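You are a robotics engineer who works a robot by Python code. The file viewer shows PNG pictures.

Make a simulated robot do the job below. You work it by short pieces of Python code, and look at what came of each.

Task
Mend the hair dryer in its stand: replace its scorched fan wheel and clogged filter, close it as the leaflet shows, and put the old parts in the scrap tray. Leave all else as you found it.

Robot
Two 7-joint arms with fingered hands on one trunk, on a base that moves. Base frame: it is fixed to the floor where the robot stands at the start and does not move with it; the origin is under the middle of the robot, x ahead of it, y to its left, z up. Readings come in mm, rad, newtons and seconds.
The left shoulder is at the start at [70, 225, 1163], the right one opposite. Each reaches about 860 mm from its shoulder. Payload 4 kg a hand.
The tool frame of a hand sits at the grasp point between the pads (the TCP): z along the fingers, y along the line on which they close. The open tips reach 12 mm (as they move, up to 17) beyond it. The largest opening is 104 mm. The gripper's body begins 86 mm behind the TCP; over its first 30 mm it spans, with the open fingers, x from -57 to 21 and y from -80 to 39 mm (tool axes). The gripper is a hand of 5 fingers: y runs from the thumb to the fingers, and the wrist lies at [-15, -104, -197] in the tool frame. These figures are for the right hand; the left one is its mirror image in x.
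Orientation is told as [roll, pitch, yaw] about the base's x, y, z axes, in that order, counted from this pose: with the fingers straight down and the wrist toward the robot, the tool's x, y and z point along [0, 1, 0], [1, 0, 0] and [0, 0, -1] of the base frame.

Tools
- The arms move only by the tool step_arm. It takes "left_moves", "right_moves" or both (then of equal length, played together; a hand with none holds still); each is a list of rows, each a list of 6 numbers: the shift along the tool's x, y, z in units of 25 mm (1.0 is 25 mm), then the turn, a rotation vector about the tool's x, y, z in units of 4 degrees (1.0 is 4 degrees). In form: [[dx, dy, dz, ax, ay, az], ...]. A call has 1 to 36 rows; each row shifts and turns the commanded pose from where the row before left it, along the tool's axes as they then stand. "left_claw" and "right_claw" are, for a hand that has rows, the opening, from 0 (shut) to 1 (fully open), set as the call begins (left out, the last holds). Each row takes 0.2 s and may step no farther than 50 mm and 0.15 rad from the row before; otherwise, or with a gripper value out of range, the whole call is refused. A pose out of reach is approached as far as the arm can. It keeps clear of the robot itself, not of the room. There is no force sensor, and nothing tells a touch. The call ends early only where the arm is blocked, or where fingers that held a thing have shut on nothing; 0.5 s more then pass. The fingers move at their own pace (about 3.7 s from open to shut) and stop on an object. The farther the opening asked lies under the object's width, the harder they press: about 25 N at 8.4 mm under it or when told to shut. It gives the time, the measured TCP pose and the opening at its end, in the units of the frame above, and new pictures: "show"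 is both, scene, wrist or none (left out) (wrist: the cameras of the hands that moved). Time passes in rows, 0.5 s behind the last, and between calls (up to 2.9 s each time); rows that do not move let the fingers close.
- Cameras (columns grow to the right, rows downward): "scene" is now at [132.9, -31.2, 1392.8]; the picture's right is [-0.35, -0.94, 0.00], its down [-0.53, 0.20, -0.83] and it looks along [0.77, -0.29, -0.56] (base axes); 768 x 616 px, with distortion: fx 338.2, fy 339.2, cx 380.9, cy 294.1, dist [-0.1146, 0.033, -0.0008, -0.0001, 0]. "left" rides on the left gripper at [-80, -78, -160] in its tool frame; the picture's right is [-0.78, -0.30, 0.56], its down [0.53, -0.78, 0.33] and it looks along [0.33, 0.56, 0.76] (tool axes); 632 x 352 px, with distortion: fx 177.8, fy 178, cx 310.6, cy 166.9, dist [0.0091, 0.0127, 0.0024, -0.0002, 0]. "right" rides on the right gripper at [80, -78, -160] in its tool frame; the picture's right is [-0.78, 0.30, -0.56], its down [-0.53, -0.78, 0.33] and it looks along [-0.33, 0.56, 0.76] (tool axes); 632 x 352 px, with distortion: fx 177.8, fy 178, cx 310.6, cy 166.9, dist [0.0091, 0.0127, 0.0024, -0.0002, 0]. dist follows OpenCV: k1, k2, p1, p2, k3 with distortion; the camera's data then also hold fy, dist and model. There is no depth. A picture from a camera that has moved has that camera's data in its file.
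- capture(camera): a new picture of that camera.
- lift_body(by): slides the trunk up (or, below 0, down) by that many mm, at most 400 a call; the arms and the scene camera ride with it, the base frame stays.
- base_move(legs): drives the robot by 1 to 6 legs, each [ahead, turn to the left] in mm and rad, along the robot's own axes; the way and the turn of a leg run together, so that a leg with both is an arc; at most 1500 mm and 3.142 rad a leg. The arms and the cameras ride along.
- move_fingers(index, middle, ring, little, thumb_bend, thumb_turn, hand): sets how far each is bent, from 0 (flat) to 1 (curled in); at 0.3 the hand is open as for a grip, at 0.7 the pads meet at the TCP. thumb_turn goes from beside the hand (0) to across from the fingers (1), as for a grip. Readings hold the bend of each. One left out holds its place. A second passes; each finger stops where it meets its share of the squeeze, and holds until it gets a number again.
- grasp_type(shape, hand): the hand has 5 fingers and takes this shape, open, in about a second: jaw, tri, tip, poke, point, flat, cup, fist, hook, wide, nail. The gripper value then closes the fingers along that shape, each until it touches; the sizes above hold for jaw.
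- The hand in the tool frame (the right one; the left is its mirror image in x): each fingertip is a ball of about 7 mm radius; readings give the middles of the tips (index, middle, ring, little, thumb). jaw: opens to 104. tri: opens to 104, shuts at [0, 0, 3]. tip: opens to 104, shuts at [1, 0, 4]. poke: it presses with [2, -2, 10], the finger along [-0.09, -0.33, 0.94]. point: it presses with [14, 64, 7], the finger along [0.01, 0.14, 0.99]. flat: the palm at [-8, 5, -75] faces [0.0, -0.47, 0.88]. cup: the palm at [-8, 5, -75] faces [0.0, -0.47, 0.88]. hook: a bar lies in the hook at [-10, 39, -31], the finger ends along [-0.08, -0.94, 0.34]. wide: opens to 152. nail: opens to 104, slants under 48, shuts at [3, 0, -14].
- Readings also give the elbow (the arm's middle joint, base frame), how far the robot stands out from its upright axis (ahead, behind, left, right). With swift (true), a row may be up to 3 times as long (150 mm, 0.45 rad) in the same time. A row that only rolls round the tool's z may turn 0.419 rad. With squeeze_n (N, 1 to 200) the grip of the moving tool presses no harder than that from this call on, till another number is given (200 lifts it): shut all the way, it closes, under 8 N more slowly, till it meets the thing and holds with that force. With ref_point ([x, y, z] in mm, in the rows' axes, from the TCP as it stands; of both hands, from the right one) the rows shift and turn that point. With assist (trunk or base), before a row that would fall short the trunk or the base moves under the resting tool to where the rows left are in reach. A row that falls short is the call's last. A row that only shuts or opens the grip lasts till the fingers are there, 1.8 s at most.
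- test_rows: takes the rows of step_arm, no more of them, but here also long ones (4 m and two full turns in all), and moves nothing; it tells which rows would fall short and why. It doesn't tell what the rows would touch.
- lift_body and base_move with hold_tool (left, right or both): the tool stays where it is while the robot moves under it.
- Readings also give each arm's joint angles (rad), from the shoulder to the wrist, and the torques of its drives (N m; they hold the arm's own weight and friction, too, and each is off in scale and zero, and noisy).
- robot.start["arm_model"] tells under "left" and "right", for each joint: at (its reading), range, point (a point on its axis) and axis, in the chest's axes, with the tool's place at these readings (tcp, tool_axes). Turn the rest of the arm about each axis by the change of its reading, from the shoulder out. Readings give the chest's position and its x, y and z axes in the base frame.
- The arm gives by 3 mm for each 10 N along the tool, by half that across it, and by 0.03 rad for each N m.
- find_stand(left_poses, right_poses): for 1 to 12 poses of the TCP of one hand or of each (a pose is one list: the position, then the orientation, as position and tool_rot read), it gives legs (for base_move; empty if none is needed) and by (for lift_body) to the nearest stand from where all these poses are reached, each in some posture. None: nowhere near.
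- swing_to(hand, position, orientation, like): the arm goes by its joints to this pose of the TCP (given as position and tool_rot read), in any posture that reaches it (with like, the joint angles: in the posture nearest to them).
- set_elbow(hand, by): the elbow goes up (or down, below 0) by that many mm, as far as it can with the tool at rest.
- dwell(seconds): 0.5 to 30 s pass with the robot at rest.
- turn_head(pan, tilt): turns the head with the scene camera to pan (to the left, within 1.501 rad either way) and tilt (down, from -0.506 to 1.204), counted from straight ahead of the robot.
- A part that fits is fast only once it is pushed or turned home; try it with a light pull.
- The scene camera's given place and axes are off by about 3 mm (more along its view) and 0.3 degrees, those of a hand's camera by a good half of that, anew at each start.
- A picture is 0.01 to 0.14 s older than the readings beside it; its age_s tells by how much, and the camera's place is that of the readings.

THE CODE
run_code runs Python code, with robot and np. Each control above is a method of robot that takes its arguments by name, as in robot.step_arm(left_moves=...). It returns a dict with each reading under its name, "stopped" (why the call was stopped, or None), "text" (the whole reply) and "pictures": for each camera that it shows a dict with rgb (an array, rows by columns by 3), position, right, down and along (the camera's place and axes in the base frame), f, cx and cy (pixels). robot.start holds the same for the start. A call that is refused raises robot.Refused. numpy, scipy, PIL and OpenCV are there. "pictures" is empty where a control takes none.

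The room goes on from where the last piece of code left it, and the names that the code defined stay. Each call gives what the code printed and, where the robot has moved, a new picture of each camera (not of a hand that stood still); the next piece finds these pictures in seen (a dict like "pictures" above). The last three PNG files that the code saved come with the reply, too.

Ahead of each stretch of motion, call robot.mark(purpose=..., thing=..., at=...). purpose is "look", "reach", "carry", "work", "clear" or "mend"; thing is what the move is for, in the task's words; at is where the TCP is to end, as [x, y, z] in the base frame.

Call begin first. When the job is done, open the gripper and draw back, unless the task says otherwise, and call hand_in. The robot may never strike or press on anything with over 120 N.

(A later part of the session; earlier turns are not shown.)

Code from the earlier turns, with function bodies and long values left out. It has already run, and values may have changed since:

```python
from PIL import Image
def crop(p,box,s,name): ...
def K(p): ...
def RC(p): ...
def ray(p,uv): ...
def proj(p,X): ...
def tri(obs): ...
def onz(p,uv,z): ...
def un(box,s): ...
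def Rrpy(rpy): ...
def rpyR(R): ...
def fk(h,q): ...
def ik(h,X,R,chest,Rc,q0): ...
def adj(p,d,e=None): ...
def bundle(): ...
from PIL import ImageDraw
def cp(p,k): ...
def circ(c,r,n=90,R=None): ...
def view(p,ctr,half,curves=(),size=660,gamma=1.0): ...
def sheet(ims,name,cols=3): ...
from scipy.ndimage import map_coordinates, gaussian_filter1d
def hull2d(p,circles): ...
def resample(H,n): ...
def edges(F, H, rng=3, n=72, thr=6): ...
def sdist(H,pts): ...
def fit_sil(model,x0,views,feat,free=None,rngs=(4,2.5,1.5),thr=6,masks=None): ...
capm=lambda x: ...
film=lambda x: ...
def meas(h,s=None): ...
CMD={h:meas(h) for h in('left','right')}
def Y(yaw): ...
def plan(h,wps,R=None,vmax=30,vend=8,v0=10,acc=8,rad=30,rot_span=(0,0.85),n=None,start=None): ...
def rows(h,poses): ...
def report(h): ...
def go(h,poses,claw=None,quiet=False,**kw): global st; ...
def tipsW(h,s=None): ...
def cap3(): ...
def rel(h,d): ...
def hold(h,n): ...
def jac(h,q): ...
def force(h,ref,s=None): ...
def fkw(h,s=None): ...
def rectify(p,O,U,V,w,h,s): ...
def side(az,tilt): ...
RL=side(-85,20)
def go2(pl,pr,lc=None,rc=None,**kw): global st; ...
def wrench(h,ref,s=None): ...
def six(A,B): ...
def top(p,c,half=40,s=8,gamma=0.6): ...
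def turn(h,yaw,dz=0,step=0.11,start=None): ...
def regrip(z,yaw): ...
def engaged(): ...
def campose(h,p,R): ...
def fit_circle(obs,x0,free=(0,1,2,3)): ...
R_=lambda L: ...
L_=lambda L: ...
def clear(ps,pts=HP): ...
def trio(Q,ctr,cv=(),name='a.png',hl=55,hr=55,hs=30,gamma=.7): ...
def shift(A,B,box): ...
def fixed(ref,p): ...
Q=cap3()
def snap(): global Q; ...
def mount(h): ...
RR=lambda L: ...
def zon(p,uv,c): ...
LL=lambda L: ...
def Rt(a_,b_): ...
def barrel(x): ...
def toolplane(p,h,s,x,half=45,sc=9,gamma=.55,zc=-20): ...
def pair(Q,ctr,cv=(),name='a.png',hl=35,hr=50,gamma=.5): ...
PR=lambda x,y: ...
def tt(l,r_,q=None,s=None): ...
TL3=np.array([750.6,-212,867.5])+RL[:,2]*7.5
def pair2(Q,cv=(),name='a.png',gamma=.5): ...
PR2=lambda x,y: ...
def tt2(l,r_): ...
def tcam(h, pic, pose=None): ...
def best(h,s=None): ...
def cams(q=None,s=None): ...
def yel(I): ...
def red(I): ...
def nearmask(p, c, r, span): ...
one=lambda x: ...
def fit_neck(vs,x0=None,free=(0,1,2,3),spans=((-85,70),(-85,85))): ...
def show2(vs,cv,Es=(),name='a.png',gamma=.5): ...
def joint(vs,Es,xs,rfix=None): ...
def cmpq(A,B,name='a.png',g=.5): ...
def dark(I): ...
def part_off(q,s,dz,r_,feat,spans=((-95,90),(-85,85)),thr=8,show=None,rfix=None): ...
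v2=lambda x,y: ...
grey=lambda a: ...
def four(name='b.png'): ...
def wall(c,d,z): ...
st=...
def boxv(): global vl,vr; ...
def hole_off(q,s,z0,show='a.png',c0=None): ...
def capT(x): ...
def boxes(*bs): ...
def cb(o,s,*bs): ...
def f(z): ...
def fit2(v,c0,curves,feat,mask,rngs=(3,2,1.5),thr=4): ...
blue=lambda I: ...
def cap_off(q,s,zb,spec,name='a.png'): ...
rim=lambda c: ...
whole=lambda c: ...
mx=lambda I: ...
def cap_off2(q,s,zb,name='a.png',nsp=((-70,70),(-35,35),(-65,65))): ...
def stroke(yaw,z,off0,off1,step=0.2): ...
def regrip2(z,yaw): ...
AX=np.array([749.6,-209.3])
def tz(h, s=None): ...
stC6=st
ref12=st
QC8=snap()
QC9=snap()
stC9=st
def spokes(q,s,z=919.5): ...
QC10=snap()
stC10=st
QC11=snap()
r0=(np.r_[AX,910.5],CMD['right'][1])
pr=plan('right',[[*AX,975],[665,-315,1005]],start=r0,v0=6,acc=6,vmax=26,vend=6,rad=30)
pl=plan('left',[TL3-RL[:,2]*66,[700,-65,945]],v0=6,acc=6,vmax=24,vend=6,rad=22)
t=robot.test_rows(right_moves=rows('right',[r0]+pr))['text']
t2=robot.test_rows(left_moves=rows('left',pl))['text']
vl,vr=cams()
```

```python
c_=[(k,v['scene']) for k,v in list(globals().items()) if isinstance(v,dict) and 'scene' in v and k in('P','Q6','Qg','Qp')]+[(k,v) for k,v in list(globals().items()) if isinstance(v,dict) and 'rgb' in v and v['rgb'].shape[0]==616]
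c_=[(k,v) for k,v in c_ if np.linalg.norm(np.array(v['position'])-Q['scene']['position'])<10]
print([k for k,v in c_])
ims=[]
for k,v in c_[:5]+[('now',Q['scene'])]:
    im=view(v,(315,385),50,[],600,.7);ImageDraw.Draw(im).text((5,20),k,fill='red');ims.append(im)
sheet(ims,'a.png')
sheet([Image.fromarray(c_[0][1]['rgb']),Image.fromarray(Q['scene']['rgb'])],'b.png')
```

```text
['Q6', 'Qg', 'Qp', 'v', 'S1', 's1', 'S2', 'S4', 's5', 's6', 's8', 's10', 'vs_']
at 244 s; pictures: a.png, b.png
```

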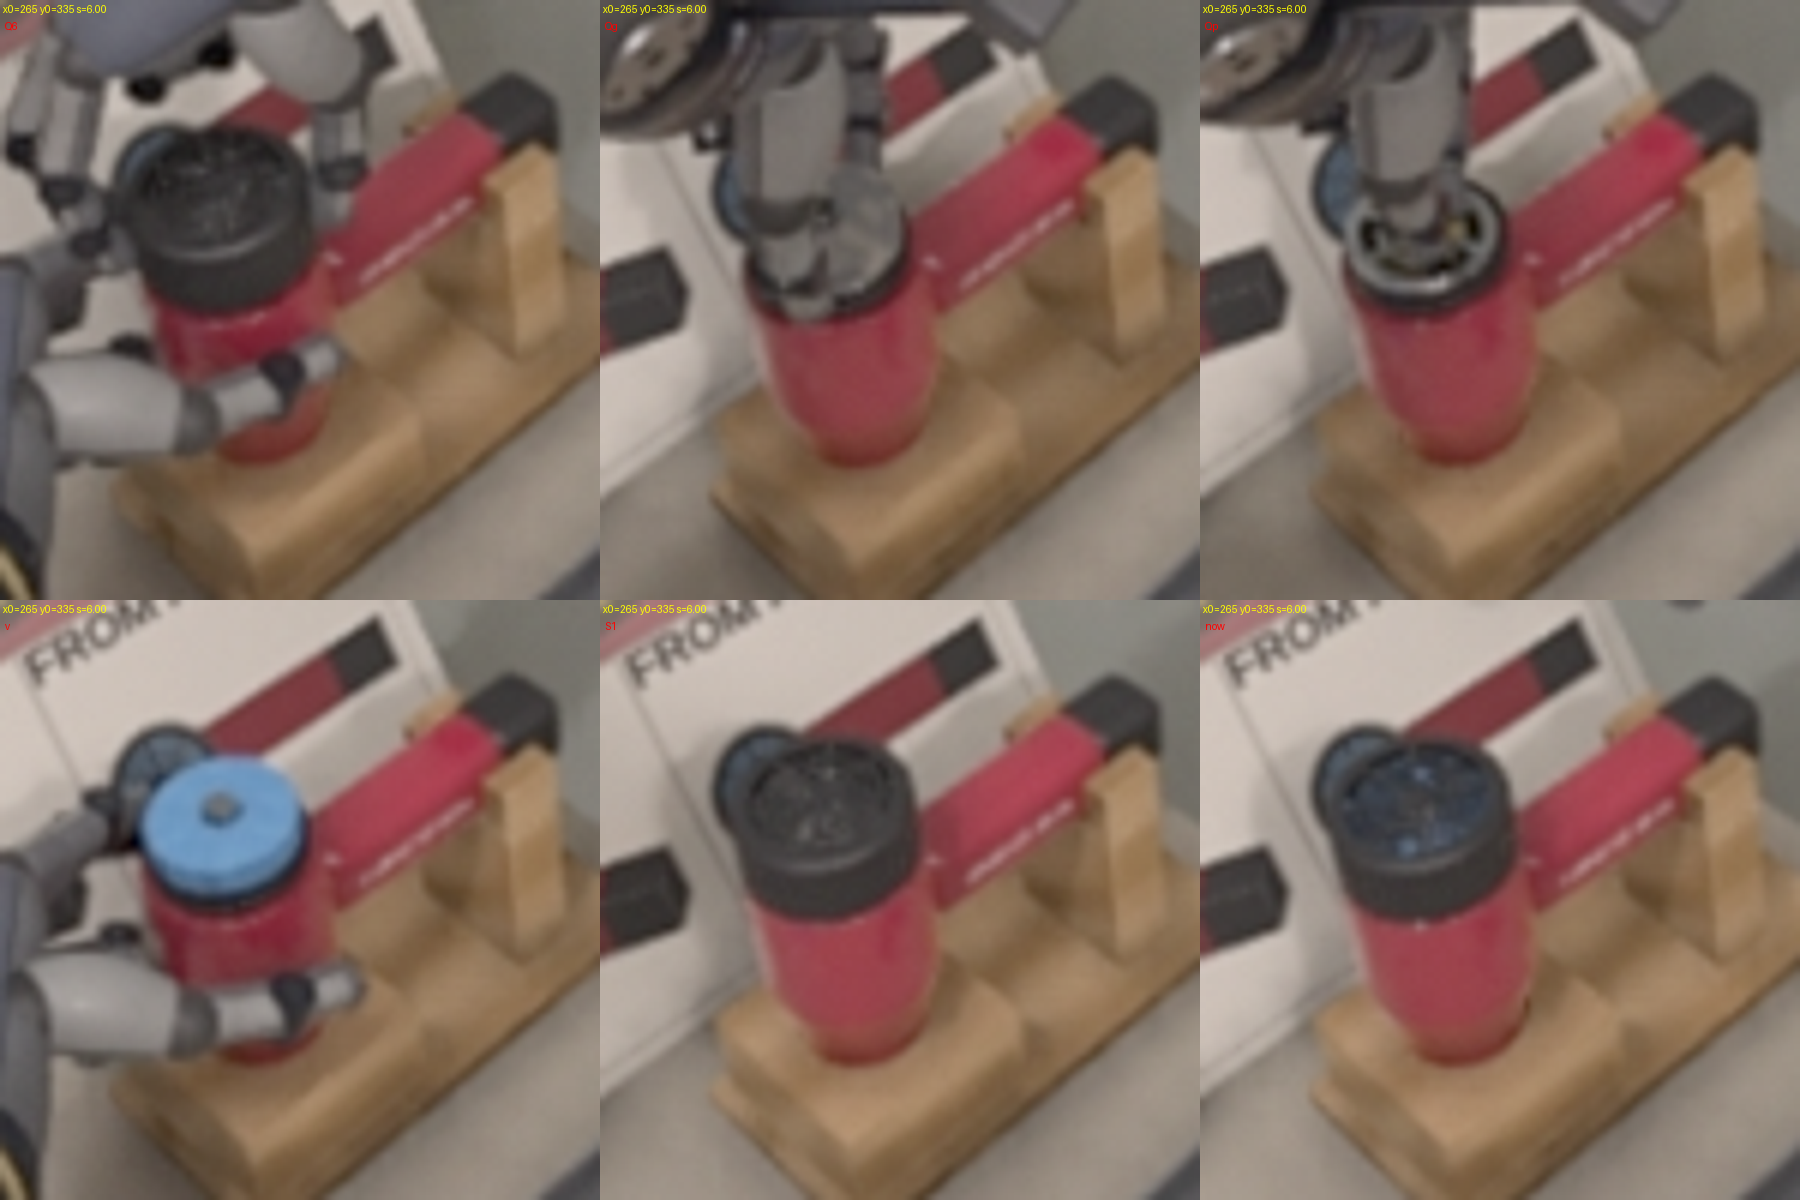

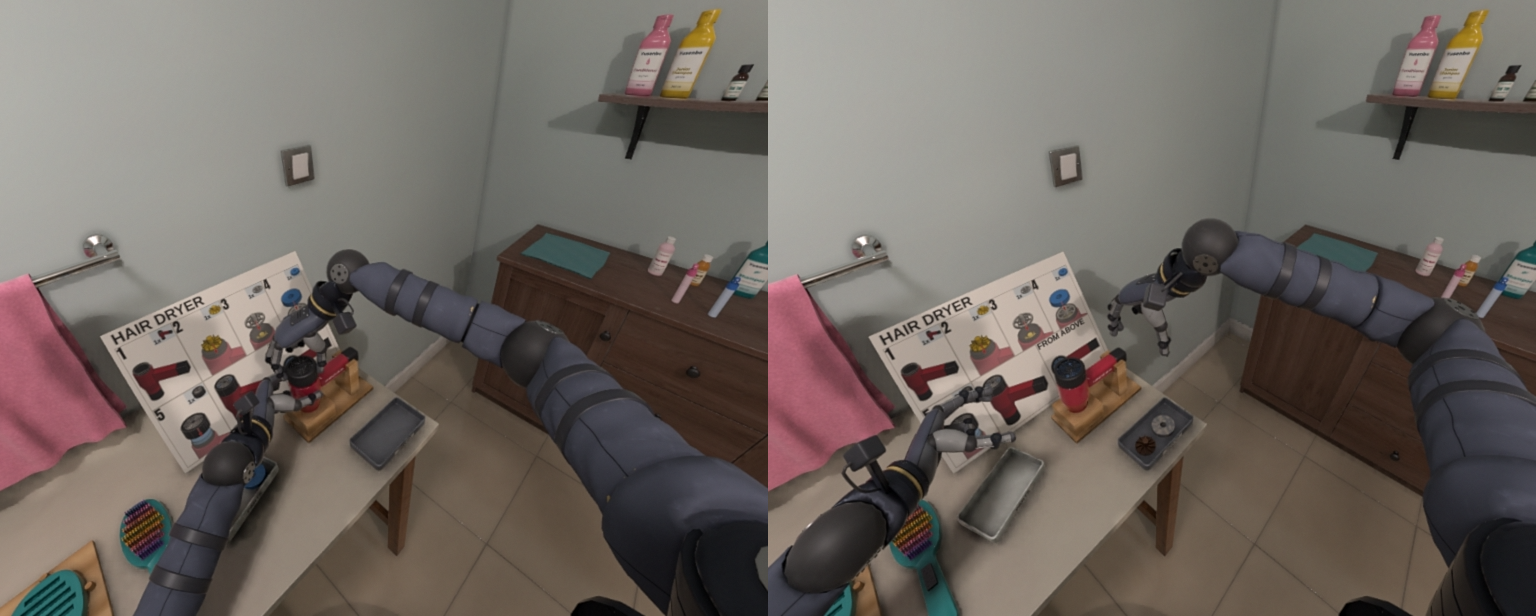

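Request:
hand_in()

```text
Handed in.
```

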